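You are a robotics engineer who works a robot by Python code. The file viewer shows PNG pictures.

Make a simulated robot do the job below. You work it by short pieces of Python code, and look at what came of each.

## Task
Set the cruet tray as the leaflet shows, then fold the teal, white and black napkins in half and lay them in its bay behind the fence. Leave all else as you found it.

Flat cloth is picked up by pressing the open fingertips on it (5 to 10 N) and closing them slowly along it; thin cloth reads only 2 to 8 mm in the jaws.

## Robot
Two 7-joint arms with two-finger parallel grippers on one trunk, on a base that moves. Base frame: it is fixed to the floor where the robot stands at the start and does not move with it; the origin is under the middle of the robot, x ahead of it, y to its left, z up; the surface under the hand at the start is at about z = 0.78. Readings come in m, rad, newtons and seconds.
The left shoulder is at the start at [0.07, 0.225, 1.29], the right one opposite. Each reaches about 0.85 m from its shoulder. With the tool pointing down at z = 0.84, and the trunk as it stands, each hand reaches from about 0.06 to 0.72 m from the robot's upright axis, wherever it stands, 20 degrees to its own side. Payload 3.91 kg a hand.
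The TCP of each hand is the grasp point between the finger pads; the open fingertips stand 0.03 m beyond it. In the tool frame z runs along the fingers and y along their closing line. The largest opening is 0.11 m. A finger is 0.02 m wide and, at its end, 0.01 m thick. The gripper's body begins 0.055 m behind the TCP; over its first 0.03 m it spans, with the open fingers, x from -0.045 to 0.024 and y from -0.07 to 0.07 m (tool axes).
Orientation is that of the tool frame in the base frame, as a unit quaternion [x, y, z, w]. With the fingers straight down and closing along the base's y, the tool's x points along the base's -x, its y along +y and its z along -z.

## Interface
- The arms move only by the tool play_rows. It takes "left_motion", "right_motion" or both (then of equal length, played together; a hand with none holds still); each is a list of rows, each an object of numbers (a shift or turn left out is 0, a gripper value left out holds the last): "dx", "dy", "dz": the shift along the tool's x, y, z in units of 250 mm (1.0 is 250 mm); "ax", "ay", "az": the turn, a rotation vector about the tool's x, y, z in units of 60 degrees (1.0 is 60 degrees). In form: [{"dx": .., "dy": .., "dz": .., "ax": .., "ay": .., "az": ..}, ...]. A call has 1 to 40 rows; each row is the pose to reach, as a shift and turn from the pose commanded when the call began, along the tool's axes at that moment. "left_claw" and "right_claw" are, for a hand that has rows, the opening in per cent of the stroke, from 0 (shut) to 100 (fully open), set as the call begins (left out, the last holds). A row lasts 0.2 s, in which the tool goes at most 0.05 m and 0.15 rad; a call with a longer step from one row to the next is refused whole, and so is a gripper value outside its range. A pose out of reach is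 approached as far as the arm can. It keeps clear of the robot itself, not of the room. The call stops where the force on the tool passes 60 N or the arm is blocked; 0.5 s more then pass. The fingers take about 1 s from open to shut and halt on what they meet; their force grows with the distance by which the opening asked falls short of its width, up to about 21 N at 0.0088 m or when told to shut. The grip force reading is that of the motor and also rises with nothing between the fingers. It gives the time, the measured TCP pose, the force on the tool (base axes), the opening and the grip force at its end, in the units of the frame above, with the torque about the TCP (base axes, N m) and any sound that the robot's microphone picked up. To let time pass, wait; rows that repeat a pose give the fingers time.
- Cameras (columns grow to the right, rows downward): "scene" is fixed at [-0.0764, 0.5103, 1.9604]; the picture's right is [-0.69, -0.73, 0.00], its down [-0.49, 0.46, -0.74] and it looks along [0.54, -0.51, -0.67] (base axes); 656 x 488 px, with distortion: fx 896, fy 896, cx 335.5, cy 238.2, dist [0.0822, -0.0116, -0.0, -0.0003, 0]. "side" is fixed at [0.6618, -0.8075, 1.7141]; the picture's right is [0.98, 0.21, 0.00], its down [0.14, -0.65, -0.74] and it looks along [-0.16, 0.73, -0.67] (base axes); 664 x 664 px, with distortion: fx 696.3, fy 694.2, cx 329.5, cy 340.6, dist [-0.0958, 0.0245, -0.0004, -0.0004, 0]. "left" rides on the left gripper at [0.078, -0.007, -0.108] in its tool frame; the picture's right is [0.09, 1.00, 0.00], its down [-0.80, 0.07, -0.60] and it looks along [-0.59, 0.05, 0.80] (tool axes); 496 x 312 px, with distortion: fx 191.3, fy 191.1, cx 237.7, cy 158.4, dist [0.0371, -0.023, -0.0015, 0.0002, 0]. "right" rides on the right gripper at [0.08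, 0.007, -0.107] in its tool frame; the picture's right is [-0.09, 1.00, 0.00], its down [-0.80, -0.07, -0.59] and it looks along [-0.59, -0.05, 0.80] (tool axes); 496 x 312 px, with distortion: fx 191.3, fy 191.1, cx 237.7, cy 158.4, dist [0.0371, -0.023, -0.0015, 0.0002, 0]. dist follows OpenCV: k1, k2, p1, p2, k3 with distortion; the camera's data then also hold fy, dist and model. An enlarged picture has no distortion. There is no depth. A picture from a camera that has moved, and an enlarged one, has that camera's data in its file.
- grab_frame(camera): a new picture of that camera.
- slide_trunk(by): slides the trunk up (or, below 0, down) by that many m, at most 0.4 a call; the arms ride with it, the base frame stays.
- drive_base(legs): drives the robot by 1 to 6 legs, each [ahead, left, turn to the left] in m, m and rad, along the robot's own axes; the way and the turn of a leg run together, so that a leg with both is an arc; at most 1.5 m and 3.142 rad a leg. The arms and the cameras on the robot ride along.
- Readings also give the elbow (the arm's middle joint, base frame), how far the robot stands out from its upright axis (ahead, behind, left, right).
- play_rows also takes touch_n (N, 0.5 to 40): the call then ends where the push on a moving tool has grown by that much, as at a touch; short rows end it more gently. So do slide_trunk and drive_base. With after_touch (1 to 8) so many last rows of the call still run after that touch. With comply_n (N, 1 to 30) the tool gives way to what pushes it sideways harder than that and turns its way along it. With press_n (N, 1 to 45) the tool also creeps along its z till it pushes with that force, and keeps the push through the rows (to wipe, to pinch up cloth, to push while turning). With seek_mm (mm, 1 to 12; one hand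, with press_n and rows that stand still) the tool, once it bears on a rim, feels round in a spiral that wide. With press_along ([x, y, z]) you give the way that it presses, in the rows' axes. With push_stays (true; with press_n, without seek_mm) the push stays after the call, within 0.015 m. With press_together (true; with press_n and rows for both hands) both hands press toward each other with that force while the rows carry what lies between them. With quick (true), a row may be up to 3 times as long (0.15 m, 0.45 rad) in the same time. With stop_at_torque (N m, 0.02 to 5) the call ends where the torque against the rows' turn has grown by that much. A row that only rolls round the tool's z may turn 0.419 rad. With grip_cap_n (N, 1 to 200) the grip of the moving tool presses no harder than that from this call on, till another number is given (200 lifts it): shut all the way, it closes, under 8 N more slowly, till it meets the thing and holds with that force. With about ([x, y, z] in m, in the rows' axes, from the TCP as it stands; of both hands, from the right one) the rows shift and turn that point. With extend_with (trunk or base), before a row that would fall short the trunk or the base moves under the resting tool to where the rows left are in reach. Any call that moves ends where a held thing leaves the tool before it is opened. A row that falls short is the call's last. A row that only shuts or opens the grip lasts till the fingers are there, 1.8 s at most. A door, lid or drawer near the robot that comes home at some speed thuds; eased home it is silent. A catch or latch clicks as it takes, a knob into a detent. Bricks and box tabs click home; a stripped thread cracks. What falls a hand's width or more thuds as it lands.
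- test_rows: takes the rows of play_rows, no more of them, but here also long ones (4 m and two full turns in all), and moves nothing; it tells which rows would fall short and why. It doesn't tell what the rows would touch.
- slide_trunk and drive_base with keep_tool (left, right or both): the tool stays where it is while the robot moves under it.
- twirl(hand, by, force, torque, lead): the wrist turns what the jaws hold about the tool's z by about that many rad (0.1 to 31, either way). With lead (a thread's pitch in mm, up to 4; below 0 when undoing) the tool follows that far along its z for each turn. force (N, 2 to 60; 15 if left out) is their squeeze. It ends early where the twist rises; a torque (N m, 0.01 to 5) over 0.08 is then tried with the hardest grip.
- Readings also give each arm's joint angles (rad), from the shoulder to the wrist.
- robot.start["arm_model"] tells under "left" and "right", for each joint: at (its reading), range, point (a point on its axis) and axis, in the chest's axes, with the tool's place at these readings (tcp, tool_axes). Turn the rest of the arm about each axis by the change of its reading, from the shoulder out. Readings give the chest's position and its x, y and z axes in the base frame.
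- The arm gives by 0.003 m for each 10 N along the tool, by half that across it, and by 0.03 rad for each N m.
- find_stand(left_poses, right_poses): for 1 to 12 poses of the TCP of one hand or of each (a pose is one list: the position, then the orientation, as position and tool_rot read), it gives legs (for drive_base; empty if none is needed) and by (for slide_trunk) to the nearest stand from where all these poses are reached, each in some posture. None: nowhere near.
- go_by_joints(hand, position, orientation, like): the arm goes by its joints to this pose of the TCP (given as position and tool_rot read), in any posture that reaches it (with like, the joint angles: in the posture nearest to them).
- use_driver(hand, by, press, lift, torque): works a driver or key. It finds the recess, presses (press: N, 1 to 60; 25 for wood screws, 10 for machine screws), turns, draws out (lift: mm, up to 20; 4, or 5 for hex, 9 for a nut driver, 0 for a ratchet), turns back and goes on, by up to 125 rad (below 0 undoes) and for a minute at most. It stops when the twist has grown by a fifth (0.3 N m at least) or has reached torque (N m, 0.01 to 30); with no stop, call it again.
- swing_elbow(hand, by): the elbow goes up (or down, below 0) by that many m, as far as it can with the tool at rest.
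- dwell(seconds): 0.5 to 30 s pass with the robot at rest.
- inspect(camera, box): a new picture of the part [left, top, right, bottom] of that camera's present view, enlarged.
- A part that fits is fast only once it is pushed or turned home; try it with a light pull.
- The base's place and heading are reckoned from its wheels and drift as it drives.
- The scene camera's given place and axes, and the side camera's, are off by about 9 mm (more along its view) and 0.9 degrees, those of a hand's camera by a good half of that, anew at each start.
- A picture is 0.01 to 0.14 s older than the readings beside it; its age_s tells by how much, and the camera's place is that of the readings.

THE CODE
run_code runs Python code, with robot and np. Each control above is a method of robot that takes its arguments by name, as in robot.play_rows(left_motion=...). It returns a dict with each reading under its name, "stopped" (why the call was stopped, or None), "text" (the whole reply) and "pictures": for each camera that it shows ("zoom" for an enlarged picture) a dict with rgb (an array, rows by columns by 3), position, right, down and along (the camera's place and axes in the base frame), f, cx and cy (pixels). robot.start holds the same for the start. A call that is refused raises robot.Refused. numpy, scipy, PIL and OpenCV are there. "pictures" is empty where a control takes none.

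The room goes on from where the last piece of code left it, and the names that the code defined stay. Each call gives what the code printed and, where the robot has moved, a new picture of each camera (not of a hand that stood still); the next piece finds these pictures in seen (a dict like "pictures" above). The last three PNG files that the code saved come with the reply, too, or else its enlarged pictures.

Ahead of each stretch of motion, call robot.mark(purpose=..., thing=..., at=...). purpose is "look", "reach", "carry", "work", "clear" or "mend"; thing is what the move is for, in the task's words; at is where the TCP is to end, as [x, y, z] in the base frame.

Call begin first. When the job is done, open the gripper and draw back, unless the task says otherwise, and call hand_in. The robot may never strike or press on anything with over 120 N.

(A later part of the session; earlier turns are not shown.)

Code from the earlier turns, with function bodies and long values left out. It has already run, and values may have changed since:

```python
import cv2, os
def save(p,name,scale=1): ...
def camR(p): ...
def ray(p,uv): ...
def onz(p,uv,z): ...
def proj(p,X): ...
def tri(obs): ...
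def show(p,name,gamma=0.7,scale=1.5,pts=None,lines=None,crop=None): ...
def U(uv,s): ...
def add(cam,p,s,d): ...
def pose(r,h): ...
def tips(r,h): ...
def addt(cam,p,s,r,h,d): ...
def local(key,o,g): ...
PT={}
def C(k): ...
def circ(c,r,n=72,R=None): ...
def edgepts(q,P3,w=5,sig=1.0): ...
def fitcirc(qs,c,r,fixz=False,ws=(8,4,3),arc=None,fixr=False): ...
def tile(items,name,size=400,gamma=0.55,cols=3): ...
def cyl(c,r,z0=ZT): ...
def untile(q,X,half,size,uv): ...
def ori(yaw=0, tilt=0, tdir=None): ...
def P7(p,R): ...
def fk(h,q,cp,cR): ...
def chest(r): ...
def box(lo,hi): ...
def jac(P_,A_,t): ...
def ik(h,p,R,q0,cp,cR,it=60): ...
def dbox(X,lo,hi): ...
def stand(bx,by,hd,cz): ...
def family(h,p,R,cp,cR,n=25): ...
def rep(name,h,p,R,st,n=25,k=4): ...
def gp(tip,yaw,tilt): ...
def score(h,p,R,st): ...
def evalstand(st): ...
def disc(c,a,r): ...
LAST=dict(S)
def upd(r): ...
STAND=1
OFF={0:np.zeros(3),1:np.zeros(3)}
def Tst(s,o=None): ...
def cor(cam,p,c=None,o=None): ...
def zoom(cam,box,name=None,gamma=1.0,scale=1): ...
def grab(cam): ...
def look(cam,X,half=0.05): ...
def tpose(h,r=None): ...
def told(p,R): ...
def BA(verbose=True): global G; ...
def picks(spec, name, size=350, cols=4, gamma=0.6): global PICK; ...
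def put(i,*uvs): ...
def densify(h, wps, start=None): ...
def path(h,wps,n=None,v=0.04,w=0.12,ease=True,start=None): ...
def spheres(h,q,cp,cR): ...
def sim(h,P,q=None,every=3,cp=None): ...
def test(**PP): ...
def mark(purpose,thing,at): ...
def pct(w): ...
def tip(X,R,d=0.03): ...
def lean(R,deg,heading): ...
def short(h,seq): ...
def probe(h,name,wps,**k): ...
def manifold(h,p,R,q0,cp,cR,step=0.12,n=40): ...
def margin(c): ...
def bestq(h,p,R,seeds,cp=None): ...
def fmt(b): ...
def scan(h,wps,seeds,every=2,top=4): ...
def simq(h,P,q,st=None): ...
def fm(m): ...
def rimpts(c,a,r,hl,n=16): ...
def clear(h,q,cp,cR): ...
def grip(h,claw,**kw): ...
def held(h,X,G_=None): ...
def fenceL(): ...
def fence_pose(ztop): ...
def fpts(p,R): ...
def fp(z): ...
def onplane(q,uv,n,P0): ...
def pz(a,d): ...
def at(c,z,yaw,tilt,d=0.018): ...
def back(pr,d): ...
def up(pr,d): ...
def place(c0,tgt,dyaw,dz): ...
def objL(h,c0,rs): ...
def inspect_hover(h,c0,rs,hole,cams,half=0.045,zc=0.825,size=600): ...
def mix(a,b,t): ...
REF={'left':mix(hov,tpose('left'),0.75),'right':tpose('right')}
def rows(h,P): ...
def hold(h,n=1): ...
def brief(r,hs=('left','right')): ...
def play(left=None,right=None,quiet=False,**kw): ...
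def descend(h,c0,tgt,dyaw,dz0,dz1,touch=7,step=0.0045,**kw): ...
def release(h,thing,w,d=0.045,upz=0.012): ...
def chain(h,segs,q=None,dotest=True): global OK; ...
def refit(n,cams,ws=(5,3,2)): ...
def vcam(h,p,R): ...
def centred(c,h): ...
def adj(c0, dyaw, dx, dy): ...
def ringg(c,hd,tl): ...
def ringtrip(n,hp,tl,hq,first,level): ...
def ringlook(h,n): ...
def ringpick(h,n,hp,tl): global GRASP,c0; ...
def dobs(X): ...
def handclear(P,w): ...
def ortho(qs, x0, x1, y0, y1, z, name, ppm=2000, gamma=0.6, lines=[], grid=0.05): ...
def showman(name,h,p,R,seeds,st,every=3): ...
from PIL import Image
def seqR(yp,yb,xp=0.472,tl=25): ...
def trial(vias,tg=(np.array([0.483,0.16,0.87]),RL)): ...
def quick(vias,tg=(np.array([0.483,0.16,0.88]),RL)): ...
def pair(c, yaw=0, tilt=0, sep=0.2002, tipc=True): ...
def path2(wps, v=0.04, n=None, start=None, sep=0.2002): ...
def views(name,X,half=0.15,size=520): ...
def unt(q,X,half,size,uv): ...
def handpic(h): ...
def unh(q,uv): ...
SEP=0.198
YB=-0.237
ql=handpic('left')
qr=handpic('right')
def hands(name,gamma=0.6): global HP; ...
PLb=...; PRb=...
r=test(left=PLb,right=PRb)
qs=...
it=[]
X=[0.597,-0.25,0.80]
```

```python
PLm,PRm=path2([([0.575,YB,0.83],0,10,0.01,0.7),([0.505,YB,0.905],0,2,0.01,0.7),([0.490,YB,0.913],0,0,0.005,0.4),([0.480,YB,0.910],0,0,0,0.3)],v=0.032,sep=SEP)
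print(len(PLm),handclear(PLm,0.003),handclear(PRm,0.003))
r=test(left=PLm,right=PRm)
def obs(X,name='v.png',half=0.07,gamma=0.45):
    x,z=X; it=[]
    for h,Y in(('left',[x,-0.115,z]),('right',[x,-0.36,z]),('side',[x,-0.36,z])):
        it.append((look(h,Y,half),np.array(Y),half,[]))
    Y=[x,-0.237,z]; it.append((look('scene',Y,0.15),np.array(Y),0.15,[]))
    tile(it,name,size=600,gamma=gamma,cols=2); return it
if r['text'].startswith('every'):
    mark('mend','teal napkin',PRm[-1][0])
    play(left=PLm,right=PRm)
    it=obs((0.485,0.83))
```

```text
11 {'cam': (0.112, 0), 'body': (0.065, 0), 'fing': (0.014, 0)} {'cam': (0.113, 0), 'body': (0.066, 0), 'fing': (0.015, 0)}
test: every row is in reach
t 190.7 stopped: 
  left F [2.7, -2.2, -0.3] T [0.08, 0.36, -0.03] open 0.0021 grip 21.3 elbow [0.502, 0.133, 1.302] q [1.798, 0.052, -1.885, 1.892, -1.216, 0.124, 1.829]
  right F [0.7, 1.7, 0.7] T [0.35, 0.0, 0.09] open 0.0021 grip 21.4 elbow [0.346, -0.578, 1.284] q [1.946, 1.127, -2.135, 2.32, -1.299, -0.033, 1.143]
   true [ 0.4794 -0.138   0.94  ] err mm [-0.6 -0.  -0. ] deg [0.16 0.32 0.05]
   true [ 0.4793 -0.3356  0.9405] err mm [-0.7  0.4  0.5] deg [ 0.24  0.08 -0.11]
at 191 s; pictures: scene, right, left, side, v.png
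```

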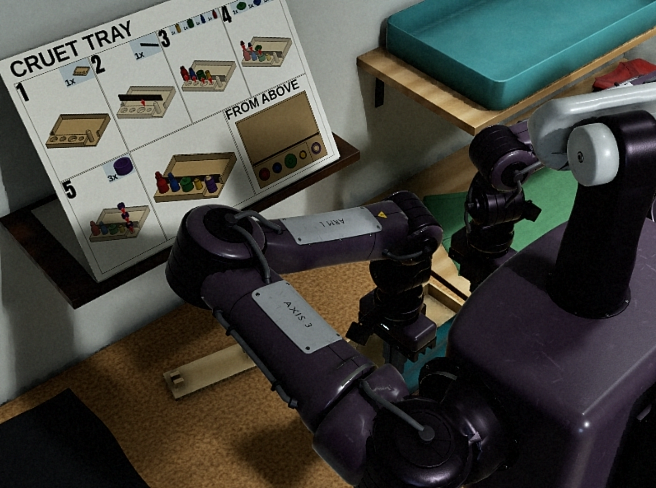

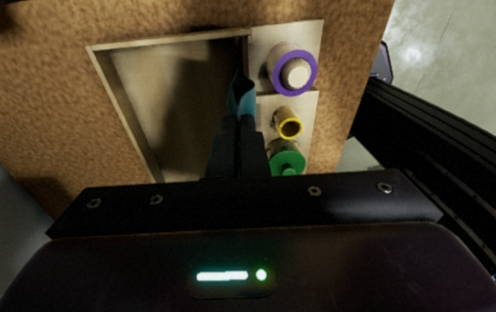

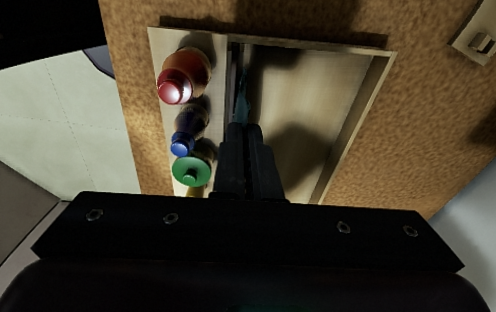

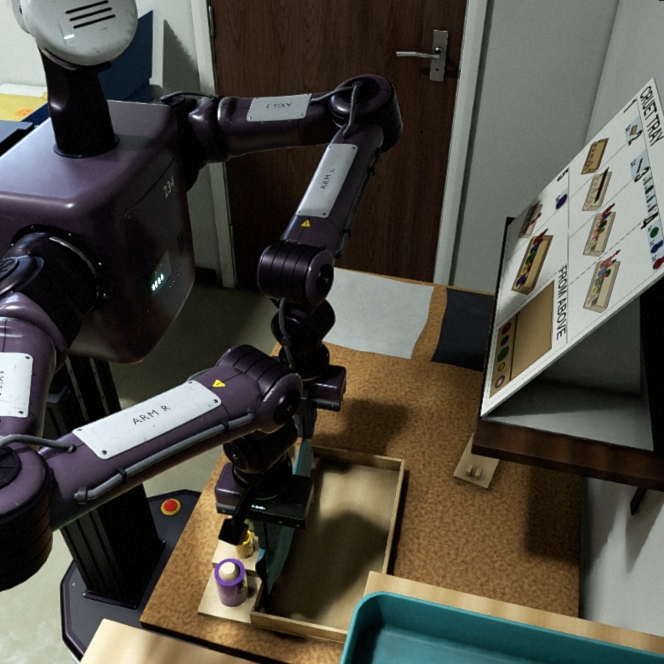

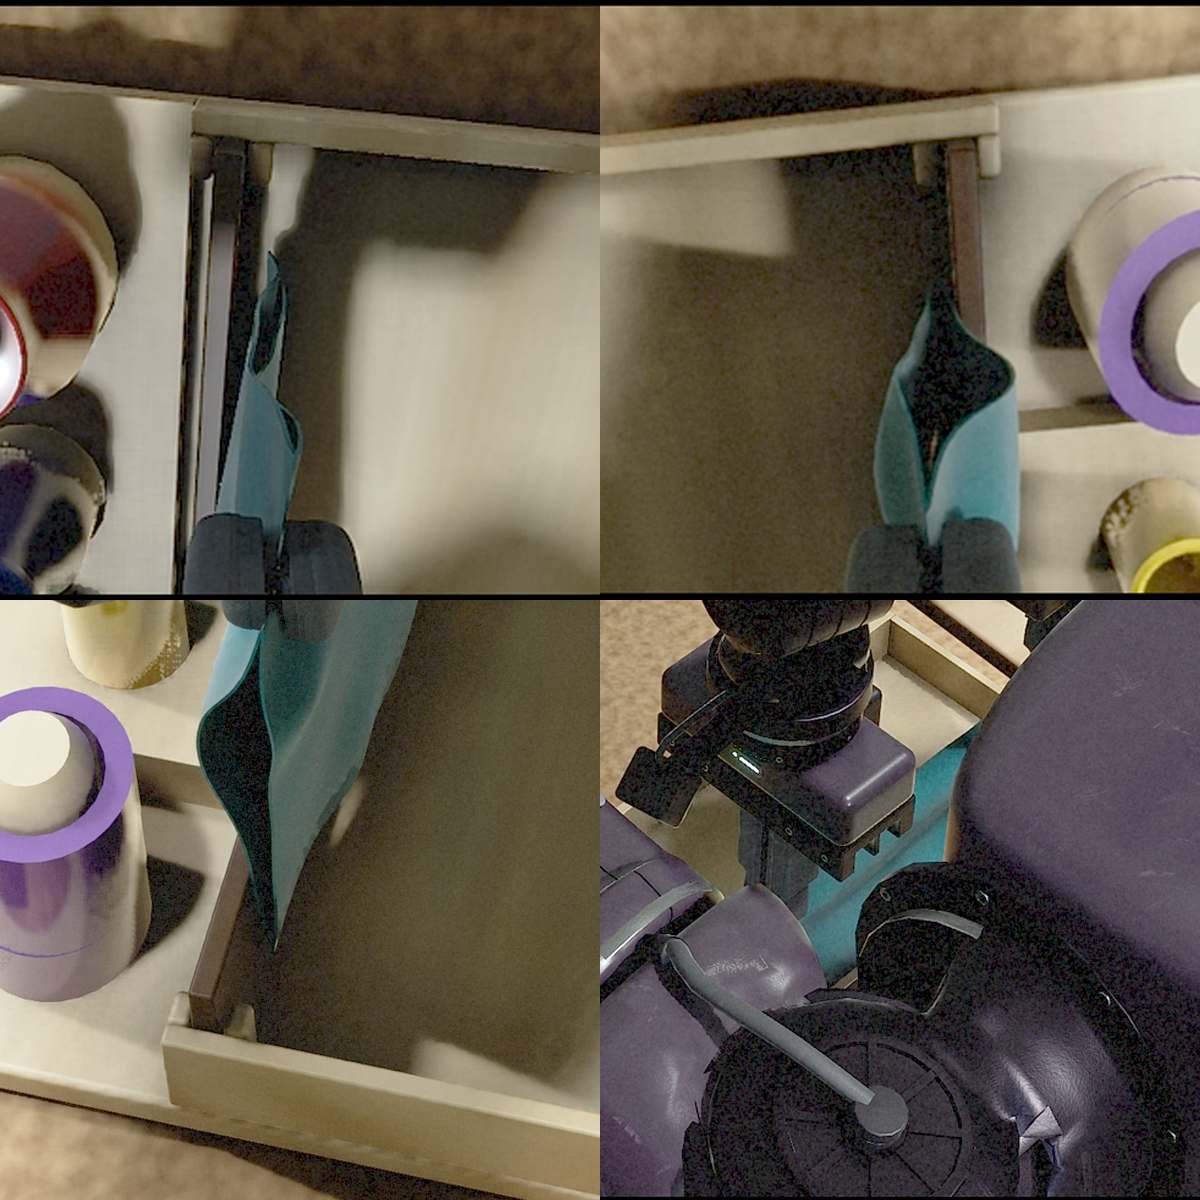

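```python
PLb,PRb=path2([([0.481,YB,0.896],0,0,0.005,0.3),([0.505,YB,0.871],0,3,0.01,0.4),([0.55,YB,0.830],0,12,0.01,0.45),([0.582,YB,0.800],0,17,0,0.4)],v=0.032,sep=SEP)
print(len(PLb),handclear(PLb,0.014),handclear(PRb,0.014))
r=test(left=PLb,right=PRb)
if r['text'].startswith('every'):
    mark('carry','teal napkin',PRb[-1][0])
    play(left=PLb,right=PRb)
    it=obs((0.545,0.795),half=0.085)
    ortho([it[0][0],it[1][0],it[2][0]],0.45,0.64,-0.41,-0.07,0.793,'o.png',ppm=1500,gamma=0.45)
```

```text
14 {'cam': (0.102, 13), 'body': (0.052, 13), 'fing': (0.015, 13)} {'cam': (0.102, 13), 'body': (0.052, 13), 'fing': (0.015, 13)}
test: every row is in reach
t 194.3 stopped: 
  left F [1.0, -2.2, 2.2] T [0.08, 0.15, 0.02] open 0.0021 grip 20.8 elbow [0.501, 0.07, 1.224] q [1.553, -0.166, -2.183, 1.056, -1.108, 0.546, 1.269]
  right F [-2.2, 1.5, 2.1] T [-0.19, -0.35, 0.18] open 0.0021 grip 20.9 elbow [0.463, -0.473, 1.243] q [1.625, 0.614, -2.204, 1.464, -1.173, 0.323, 0.826]
   true [ 0.5916 -0.138   0.8287] err mm [ 0.8 -0.   0. ] deg [ 0.25 -0.17 -0.07]
   true [ 0.5911 -0.3357  0.8282] err mm [ 0.3  0.3 -0.5] deg [ 0.09 -0.01 -0.05]
at 194 s; pictures: scene, right, left, side, v.png, o.png
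```

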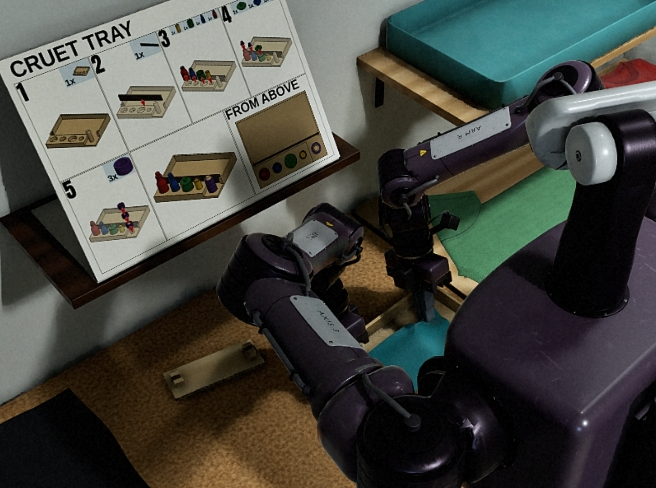

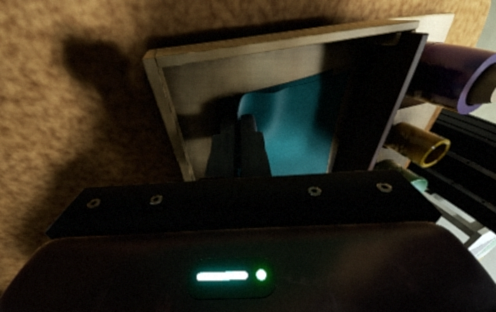

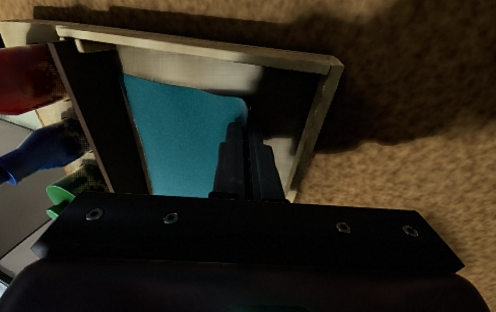

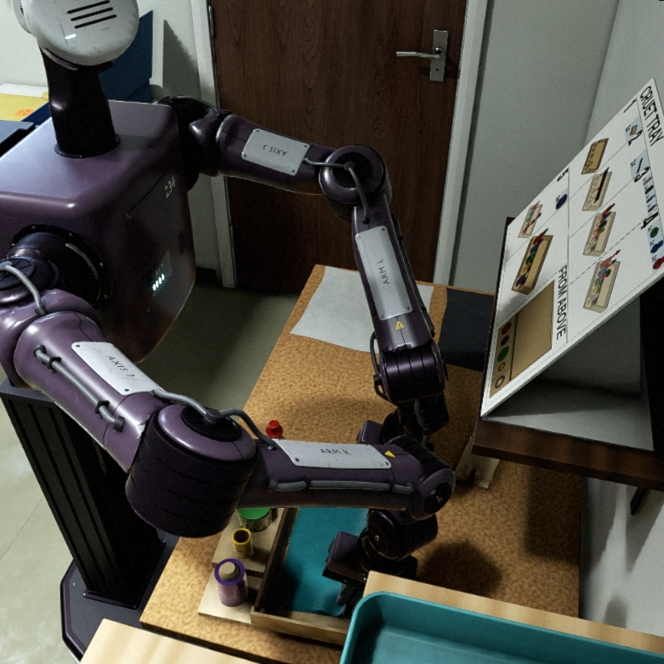

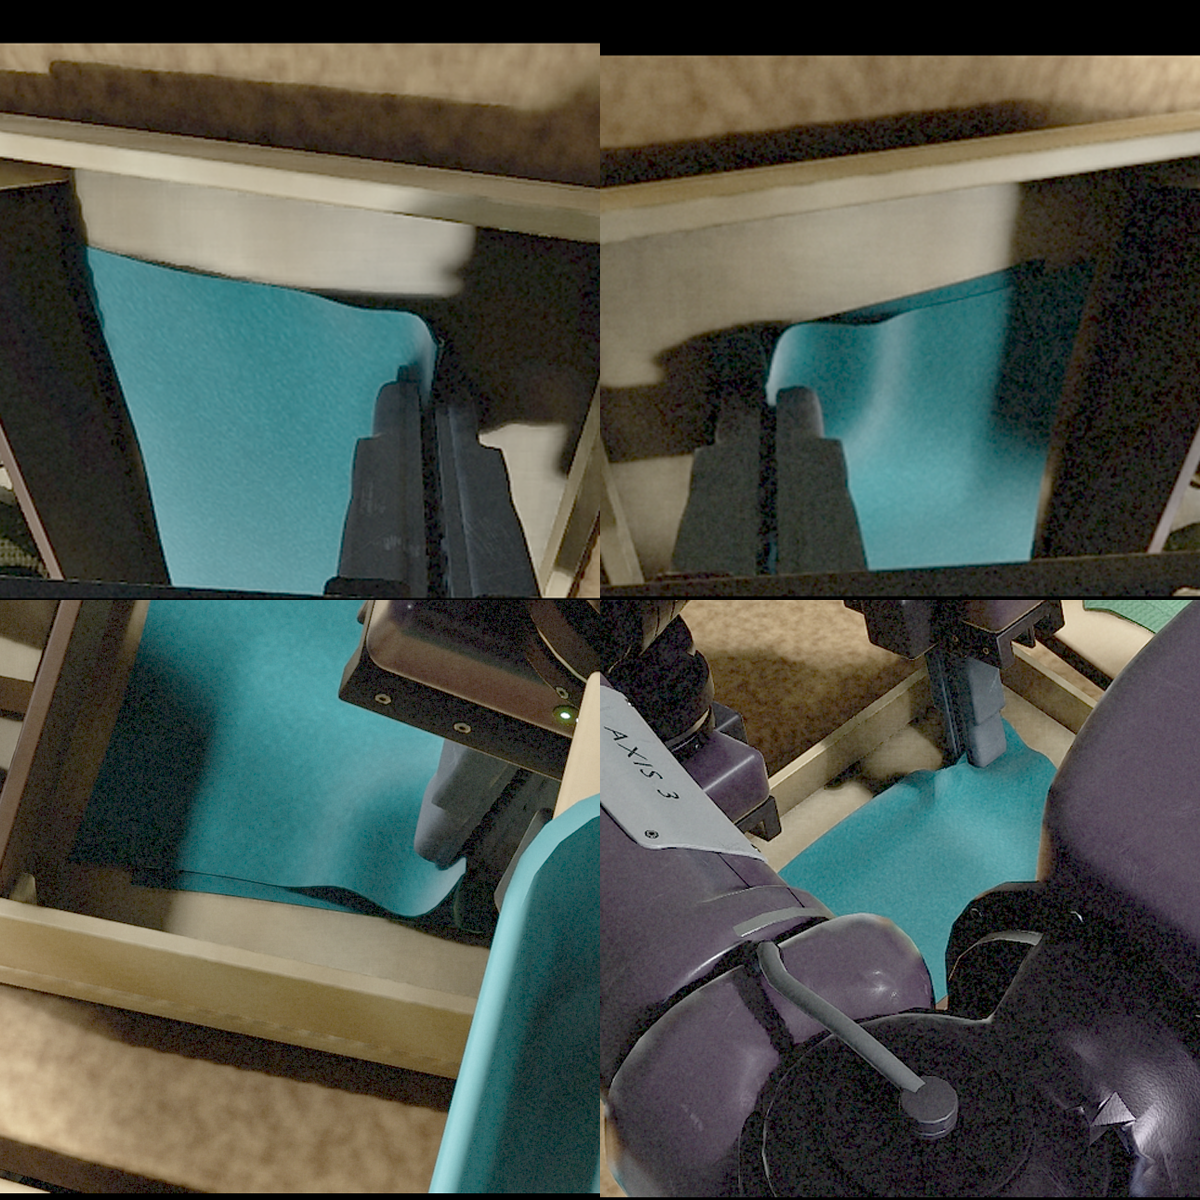

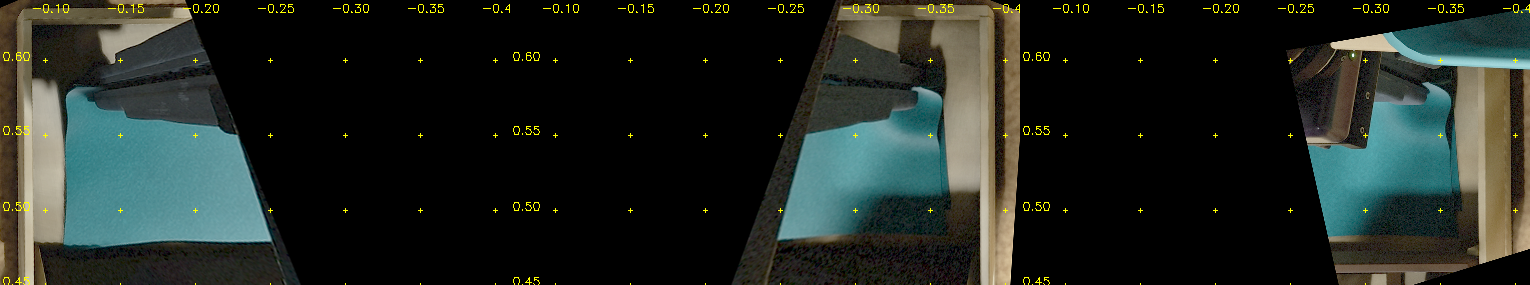

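```python
PLc,PRc=path2([([0.596,YB,0.811],0,15,0.004,0.3),([0.605,YB,0.829],0,11,0.006,0.4),([0.585,YB,0.875],0,3,0.02,0.8),([0.53,YB+0.02,0.925],0,0,0,1)],v=0.032,sep=SEP)
print(len(PLc),handclear(PLc,0.014),handclear(PRc,0.014))
for h,P in(('left',PLc),('right',PRc)):
    m,Q=simq(h,P,np.array(LAST[h+'_joint angles'])); print(h,fm(m),Q[-1].round(2))
r=test(left=PLc,right=PRc)
if r['text'].startswith('every'):
    mark('clear','teal napkin',PRc[-1][0])
    play(left=hold('left'),right=hold('right'),left_claw=pct(0.014),right_claw=pct(0.014),quiet=True)
    play(left=PLc,right=PRc)
    it=obs((0.55,0.795),half=0.085)
    ortho([it[0][0],it[1][0],it[2][0]],0.45,0.64,-0.41,-0.07,0.793,'o.png',ppm=1500,gamma=0.45)
```

```text
10 {'cam': (0.105, 0), 'body': (0.056, 0), 'fing': (0.005, 3)} {'cam': (0.104, 0), 'body': (0.056, 0), 'fing': (0.005, 3)}
left {'ua': (0.013, 0), 'jl': (0.218, 0)} [ 1.85  0.11 -1.93  1.8  -1.2   0.2   1.68]
right {'sh1': (0.029, 1), 'jl': (0.188, 9)} [ 1.96  0.97 -2.1   2.15 -1.28  0.07  1.13]
test: every row is in reach
t 197.7 stopped: 
  left F [1.2, 0.2, 0.7] T [-0.14, 0.37, 0.0] open 0.014 grip 0.0 elbow [0.497, 0.155, 1.32] q [1.862, 0.126, -1.927, 1.82, -1.19, 0.201, 1.689]
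  right F [0.0, 0.2, 0.3] T [0.13, -0.11, -0.12] open 0.014 grip 0.1 elbow [0.383, -0.551, 1.301] q [1.96, 0.967, -2.096, 2.164, -1.283, 0.066, 1.15]
   true [ 0.5301 -0.1174  0.9554] err mm [0.1 0.6 0.4] deg [-0.08  0.08  0.37]
   true [ 0.5294 -0.3162  0.9551] err mm [-0.6 -0.2  0.1] deg [ 0.08 -0.08 -0.11]
at 198 s; pictures: scene, right, left, side, v.png, o.png
```

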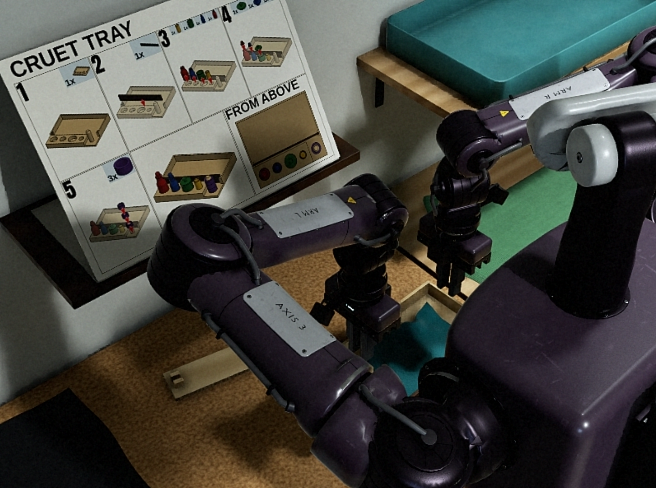

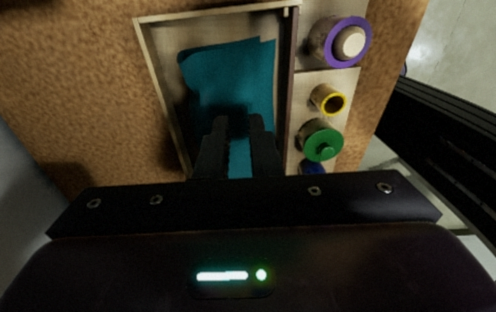

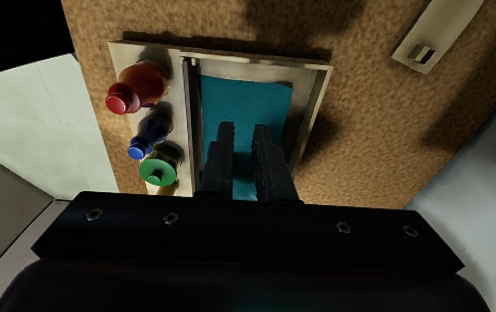

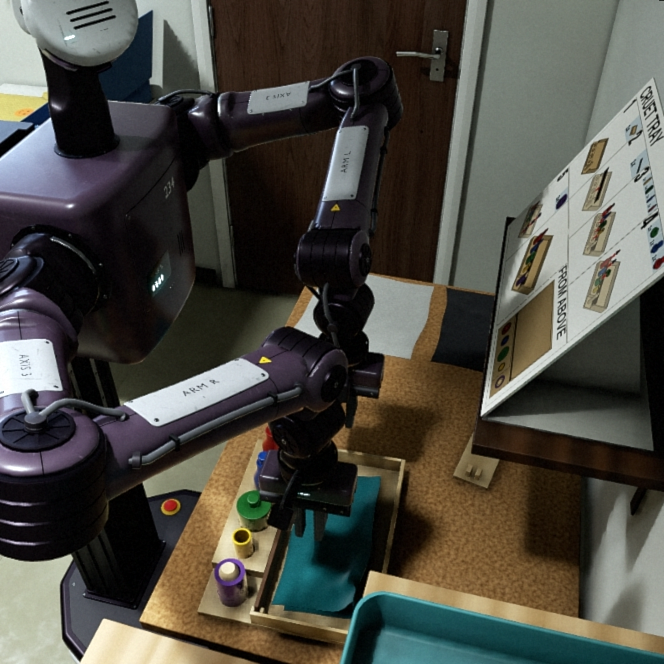

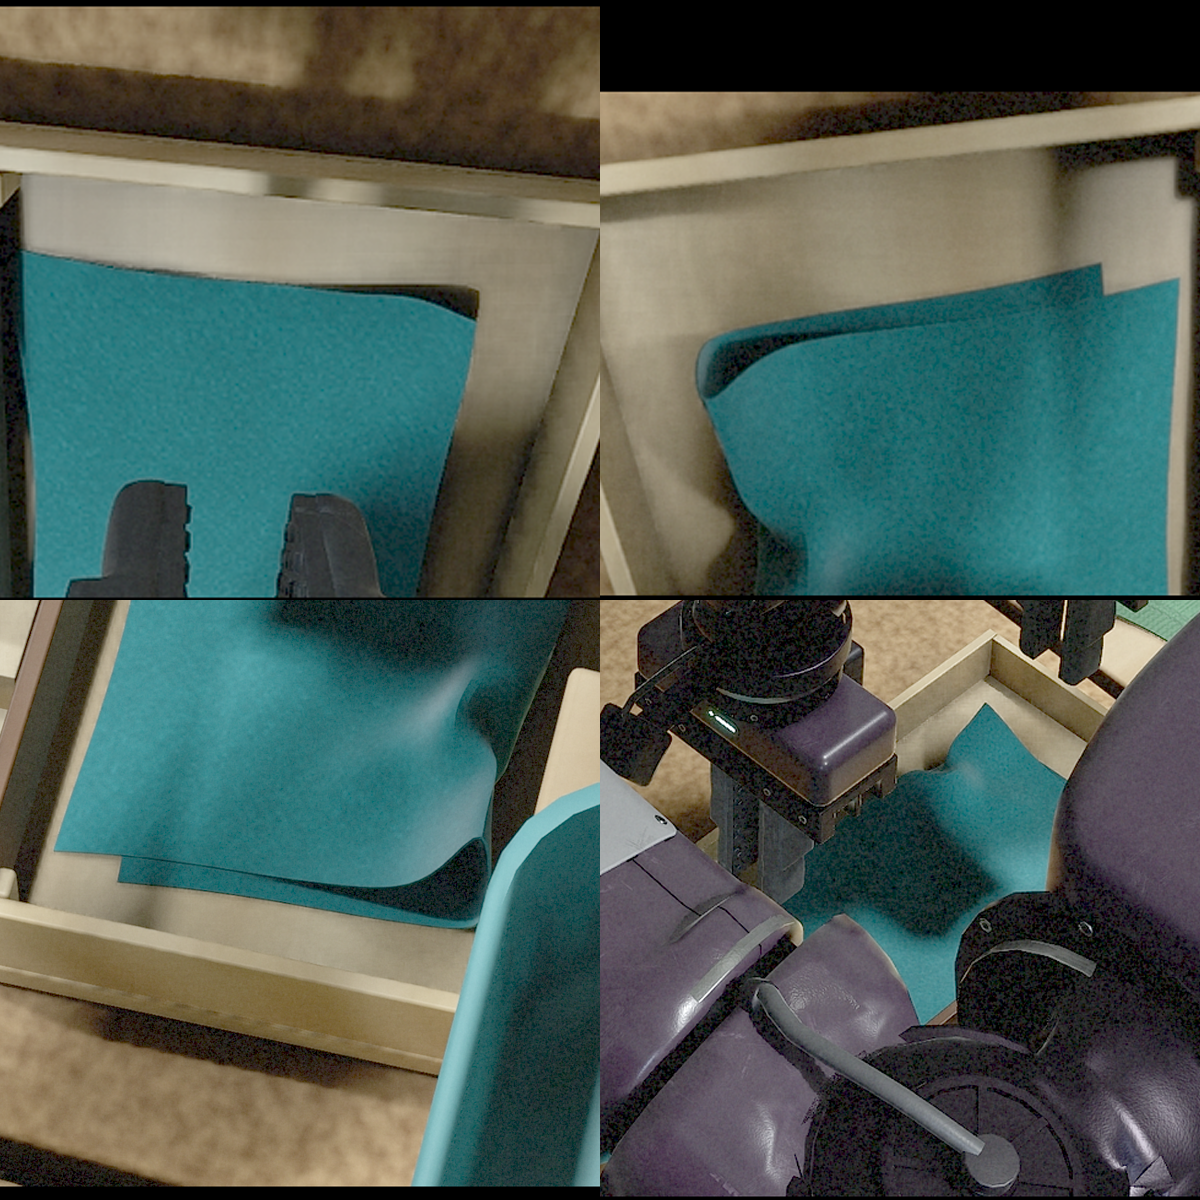

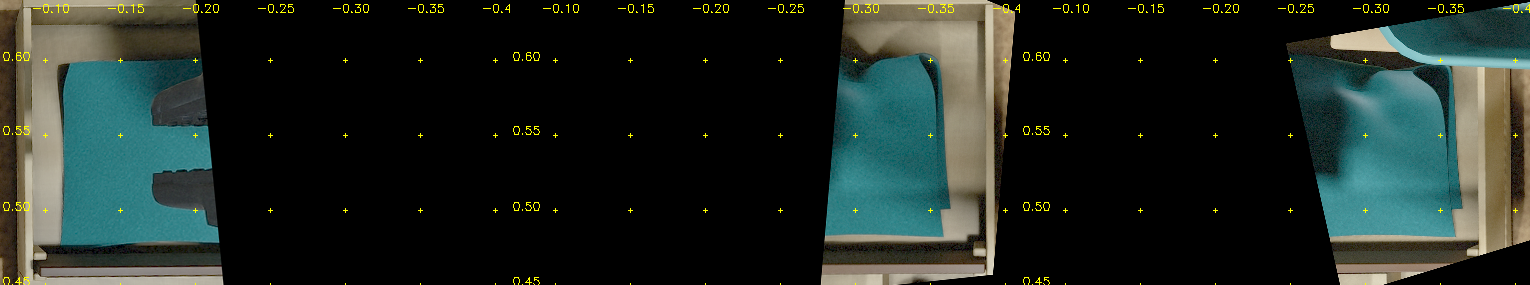

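```python
qs=look('side',[0.49,0.335,0.778],0.2); ql=cor('left',grab('left'))
ortho([qs],0.32,0.68,0.17,0.50,0.779,'o.png',ppm=2400,gamma=0.6)
qLn=np.array(LAST['left_joint angles']); qRn=np.array(LAST['right_joint angles'])
cp0,cR0=chest(LAST); print(cp0)
for bx,by in((0.11,0.19),(0.12,0.17)):
    d=np.array([bx-0.14,by+0.087,0]); st=(cp0+d,cR0)
    s=((REF['left'][0]+d,REF['left'][1]),(REF['right'][0]+d,REF['right'][1]))
    PL,PR=path2([([0.49,0.30,0.90],-4,0,0.05,1),([0.482,0.334,0.781],-5,0,0,1),([0.485,0.334,0.89],-5,0,0.03,1),([0.49,0.30,0.955],0,0,0,1)],start=s)
    for h,P,q in(('left',PL,qLn),('right',PR,qRn)):
        m,Q=simq(h,P,q,st); print(bx,by,h,fm(m),Q[-1].round(2),max(fk(h,q_,*st)[0][3][1] for q_ in Q).round(2))
```

```text
[ 0.1434 -0.091   1.2398]
0.11 0.19 left {'jl': (0.195, 9)} [ 2.13  0.91 -2.18  2.22 -1.25  0.17  1.24] 0.65
0.11 0.19 right {'ua': (0.024, 9), 'jl': (0.156, 15)} [ 1.85  0.21 -1.81  1.89 -1.31  0.2   1.67] -0.02
0.12 0.17 left {'jl': (0.166, 10)} [ 2.16  0.99 -2.21  2.26 -1.28  0.16  1.19] 0.65
0.12 0.17 right {'ua': (0.018, 10), 'jl': (0.15, 15)} [ 1.84  0.14 -1.8   1.87 -1.32  0.2   1.72] -0.02
at 198 s; pictures: o.png
```

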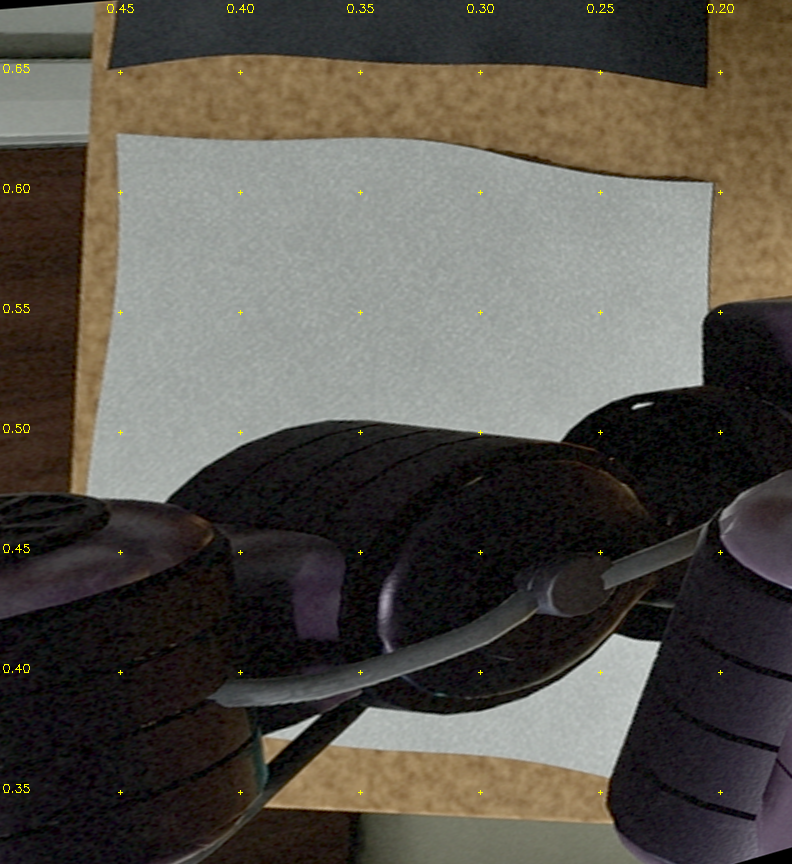

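```python
def drive(legs):
    global STAND
    r=upd(robot.drive_base(legs=legs)); OFF[STAND+1]=np.array(OFF[STAND]).copy(); STAND+=1
    for h in('left','right'): REF[h]=tpose(h)
    print('t',r['time'],r['stopped'],r['robot x, y, heading'],REF['left'][0].round(4),REF['right'][0].round(4)); return r
mark('reach','white napkin',REF['right'][0]+[-0.03,0.277,0])
r=drive([[-0.03,0.277,0.0]])
print(r['text'][:300])
```

```text
t 200.2 None [0.1082, 0.1869, 0.0] [0.5006 0.1615 0.9554] [ 0.5005 -0.0369  0.9553]
time: 200.2
left_position: [0.4983, 0.1624, 0.9554]
left_tool_rot: [0.703, 0.711, -0.001, 0.0]
left_wrist_force: [0.1, -1.8, 1.4]
left_ft_torque: [0.37, 0.06, -0.12]
left_opening: 0.014
left_grip_force: 0.1
left_joint angles: [1.862, 0.126, -1.927, 1.82, -1.19, 0.201, 1.689]
left_elbow: [0.467, 0.43
at 200 s; pictures: scene, right, left, side
```

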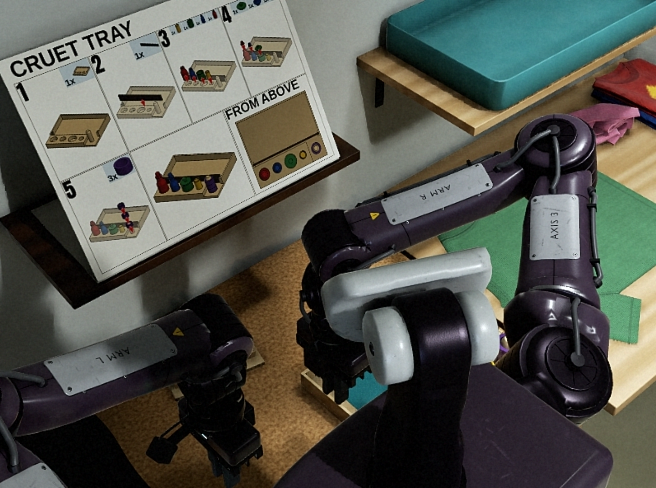

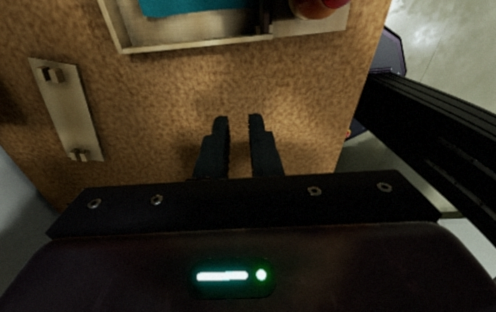

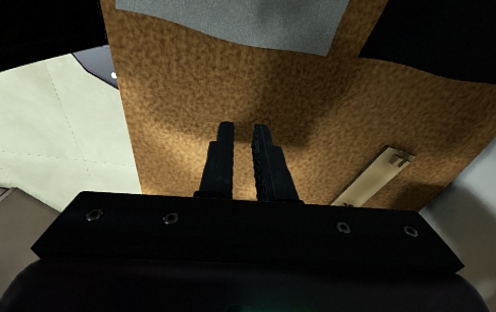

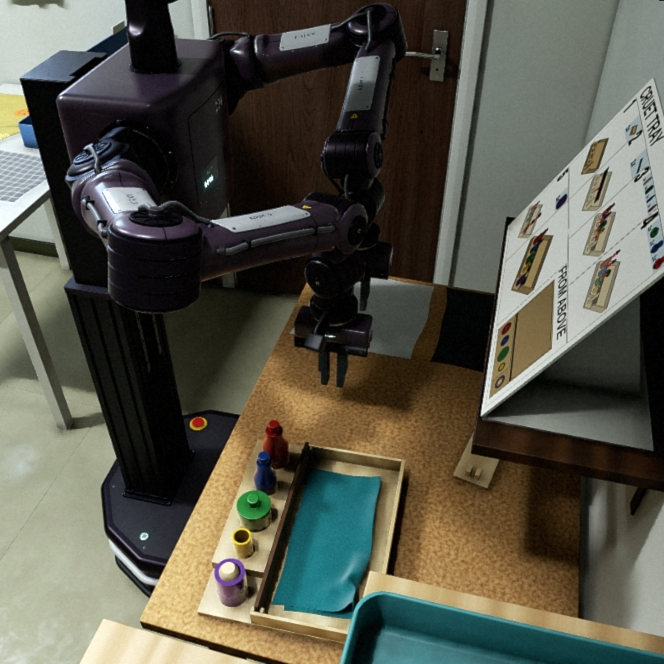

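```python
print({k:np.round(v,4).tolist() for k,v in PT.items()})
def chk(spec,name='chk.png',half=0.012):
    it=[]
    for cam,k in spec:
        X=np.array(PT[k],float); it.append((look(cam,X,0.03),X,half,[[X]]))
    tile(it,name,size=300,cols=4,gamma=0.5); return it
it=chk([('left','white_fr'),('left','black_nr'),('right','W_fl'),('right','B_nl')])
X=[0.55,-0.237,0.80]; qs=look('side',X,0.17); tile([(qs,np.array(X),0.17,[])],'v.png',size=1000)
```

```text
{'B_fr': [0.4616, -0.3223, 0.809], 'B_nl': [0.381, -0.0836, 0.809], 'B_nr': [0.383, -0.3233, 0.8089], 'T_nr': [0.3838, -0.3929, 0.7893], 'W_fl': [0.63, -0.0812, 0.8187], 'W_fr': [0.6325, -0.3907, 0.8186], 'W_nl': [0.4603, -0.0833, 0.8187], 'black_nr': [0.6446, 0.2075, 0.7778], 'bstop': [0.8528, -0.2795, 0.805], 'fence_r': [0.7236, -0.1438, 0.826], 'gcup': [0.6514, 0.0182, 0.8292], 'h1': [0.4232, -0.293, 0.809], 'h2': [0.422, -0.2362, 0.8091], 'h3': [0.4221, -0.1751, 0.809], 'h4': [0.4212, -0.1179, 0.809], 'post': [0.424, -0.3544, 0.8608], 'rbot': [0.8034, -0.2199, 0.8642], 'ring2': [0.8624, -0.1442, 0.7988], 'rstop': [0.7087, -0.1786, 0.8047], 'stand_nr': [0.7113, -0.0704, 0.7857], 'teal_fl': [0.6074, 0.1819, 0.7784], 'teal_nr': [0.3428, -0.053, 0.7781], 'white_fl': [0.6245, 0.4523, 0.7779], 'white_fr': [0.6042, 0.2041, 0.7781], 'lugFL': [0.4751, -0.0916, 0.8185], 'lugFR': [0.4774, -0.3834, 0.8187], 'lugNL': [0.4626, -0.0916, 0.8185], 'lugNR': [0.4648, -0.3834, 0.8187], 'lid': [0.7197, -0.3433, 0.805]}
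at 200 s; pictures: chk.png, v.png
```

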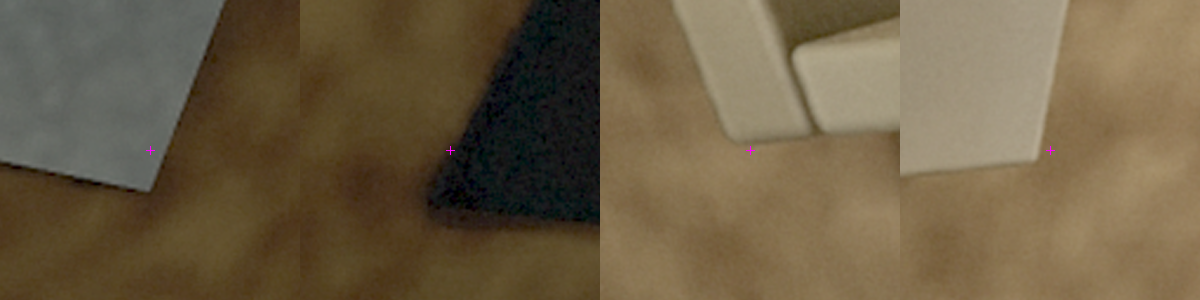

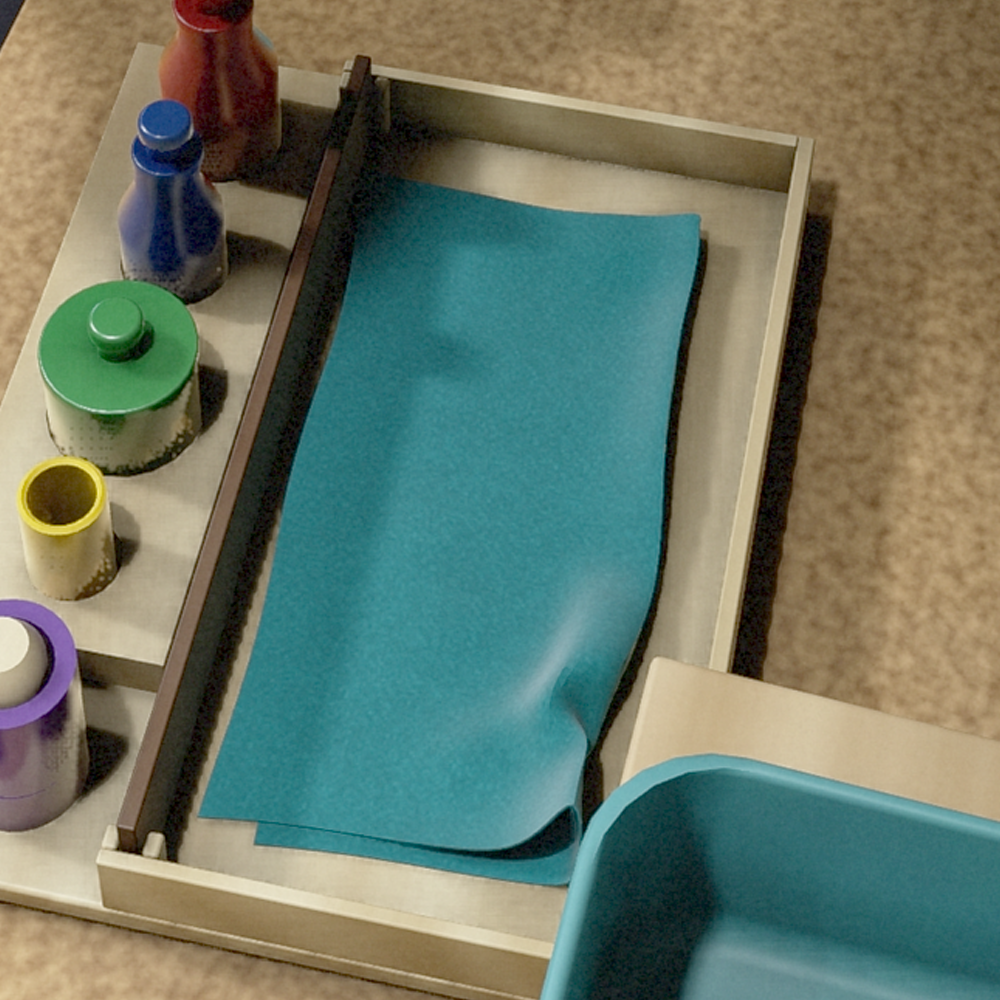

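```python
cw=np.array([0.4895,0.335,0.7812]); yw=-5.4
PL,PR=path2([([0.492,0.29,0.885],-4,0,0.06,1),(cw+[0,0,0.03],yw,0,0,1)],v=0.04,sep=0.20)
for h,P in(('left',PL),('right',PR)):
    m,Q=simq(h,P,np.array(LAST[h+'_joint angles'])); print(h,len(P),fm(m),Q[-1].round(2))
r=test(left=PL,right=PR)
if r['text'].startswith('every'):
    mark('reach','white napkin',PR[-1][0]-[0,0,0.03])
    play(left=PL,right=PR,left_claw=pct(0.046),right_claw=pct(0.046))
    ortho([cor('left',grab('left')),cor('right',grab('right'))],0.33,0.65,0.17,0.50,0.779,'o.png',ppm=2000,gamma=0.8)
```

```text
left 10 {'jl': (0.196, 9)} [ 1.81  0.87 -2.37  2.   -0.95 -0.1   0.94]
right 10 {'ua': (0.025, 9), 'jl': (0.2, 0)} [ 1.57  0.02 -2.02  1.65 -1.12 -0.04  1.72]
test: every row is in reach
t 203.2 stopped: 
  left F [-1.3, 1.3, 2.0] T [-0.17, 0.14, 0.13] open 0.0458 grip 0.0 elbow [0.365, 0.649, 1.245] q [1.667, 0.953, -2.166, 1.995, -1.066, -0.154, 0.887]
  right F [-1.1, -0.4, 0.9] T [0.19, -0.09, 0.11] open 0.0462 grip 0.1 elbow [0.479, -0.025, 1.227] q [1.562, 0.024, -2.0, 1.663, -1.147, -0.054, 1.721]
   true [0.5    0.4329 0.8409] err mm [ 1.1 -1.6 -0.3] deg [-0.32  0.02 -0.14]
   true [0.4808 0.2346 0.8417] err mm [ 0.7 -0.9  0.5] deg [-0.25 -0.07  0.18]
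at 203 s; pictures: scene, right, left, side, o.png
```

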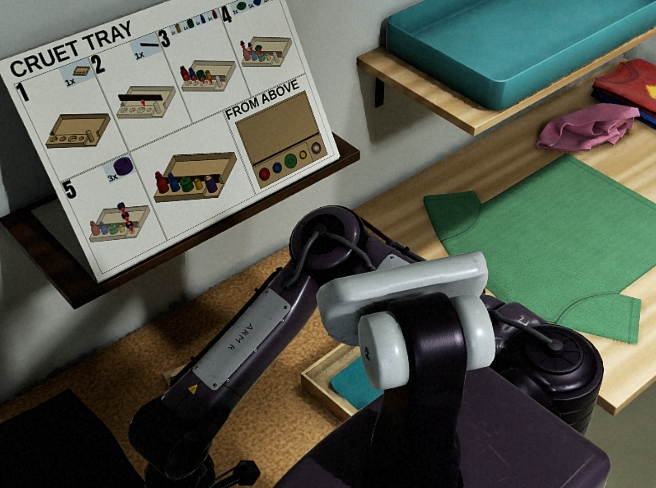

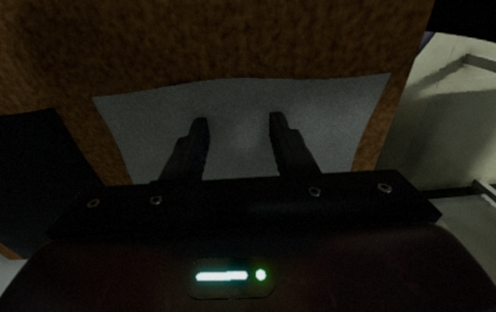

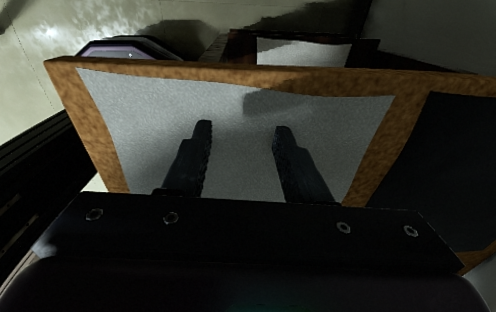

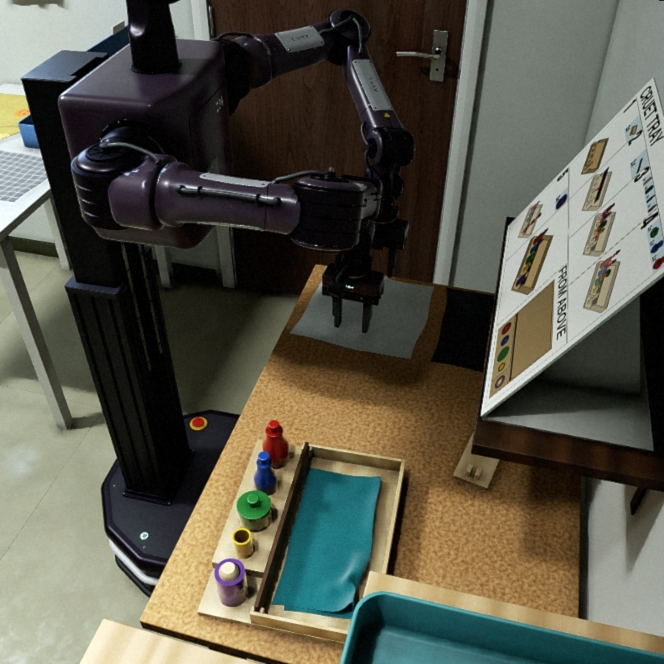

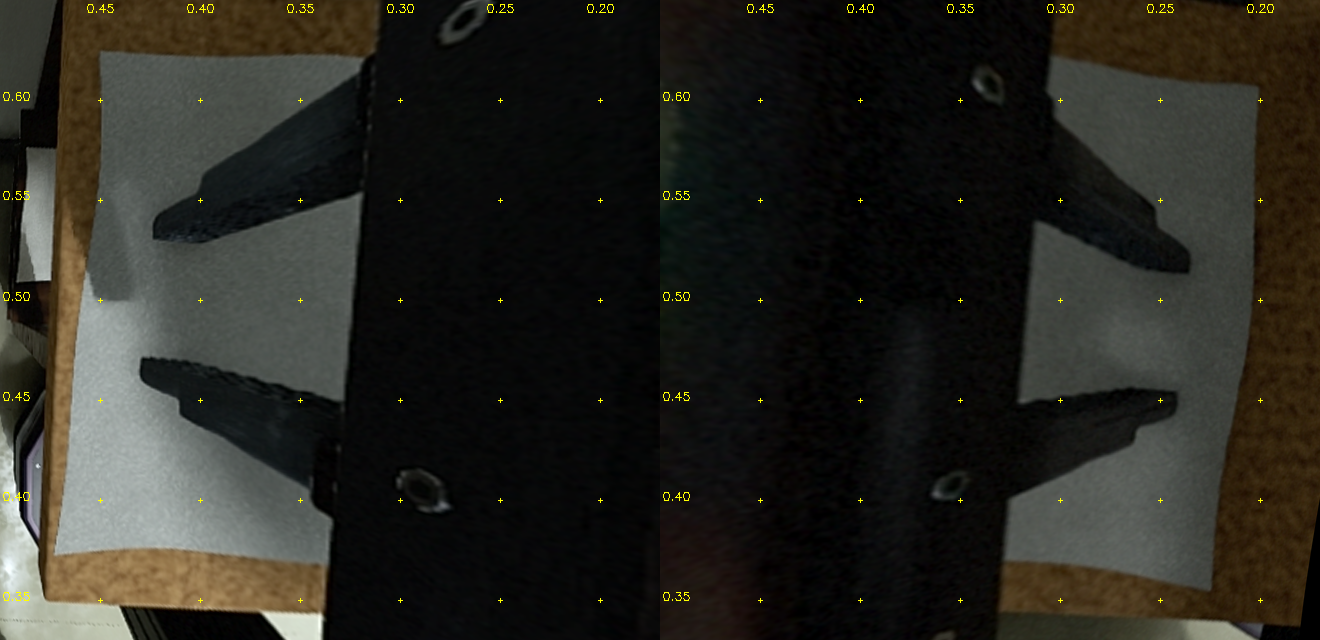

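```python
cw=np.array([0.4905,0.333,0.7812]); yw=-4.3
PL,PR=path2([(cw+[0,0,0.0003],yw,0,0,1)],n=4,sep=0.2005)
mark('reach','white napkin',PR[-1][0])
play(left=PL,right=PR,quiet=True)
r=play(left=hold('left',4),right=hold('right',4),press_n=7)
ok=min(r['left_wrist_force'][2],r['right_wrist_force'][2])>4.5
if ok:
    mark('work','white napkin',PR[-1][0])
    r=play(left=hold('left',1),right=hold('right',1),press_n=7,left_claw=0,right_claw=0,grip_cap_n=7)
ortho([cor('left',grab('left')),cor('right',grab('right'))],0.35,0.63,0.17,0.50,0.779,'o.png',ppm=2000,gamma=0.6)
hands('hands.png',gamma=0.5)
```

```text
t 205.4 stopped: 
  left F [-3.0, 4.0, 7.1] T [-0.58, -0.05, 0.19] open 0.0458 grip 0.1 elbow [0.371, 0.643, 1.228] q [1.566, 0.925, -2.155, 1.93, -1.012, -0.204, 0.869]
  right F [0.3, -0.7, 9.5] T [-0.04, 0.01, 0.17] open 0.0462 grip 0.0 elbow [0.478, -0.019, 1.212] q [1.51, 0.003, -2.061, 1.595, -1.079, -0.075, 1.665]
   true [0.4981 0.4327 0.8111] err mm [ 0.2 -0.1 -0.4] deg [ 0.04 -0.12 -0.11]
   true [0.4832 0.2331 0.8113] err mm [ 0.1  0.1 -0.1] deg [-0.03  0.   -0.09]
t 210.3 stopped: 
  left F [-1.3, 1.2, 8.6] T [-0.32, -0.09, -0.05] open 0.0021 grip 9.6 elbow [0.37, 0.644, 1.227] q [1.562, 0.927, -2.149, 1.932, -1.012, -0.206, 0.871]
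  right F [0.7, 1.1, 5.5] T [0.2, -0.06, -0.03] open 0.0032 grip 7.1 elbow [0.478, -0.022, 1.212] q [1.508, 0.012, -2.056, 1.602, -1.075, -0.08, 1.662]
   true [0.4988 0.4317 0.8112] err mm [ 0.7 -1.   0.1] deg [-0.25 -0.07  0.25]
   true [0.4826 0.2336 0.8115] err mm [-0.6  0.5  0.2] deg [0.41 0.06 0.08]
at 210 s; pictures: scene, right, left, side, o.png, hands.png
```

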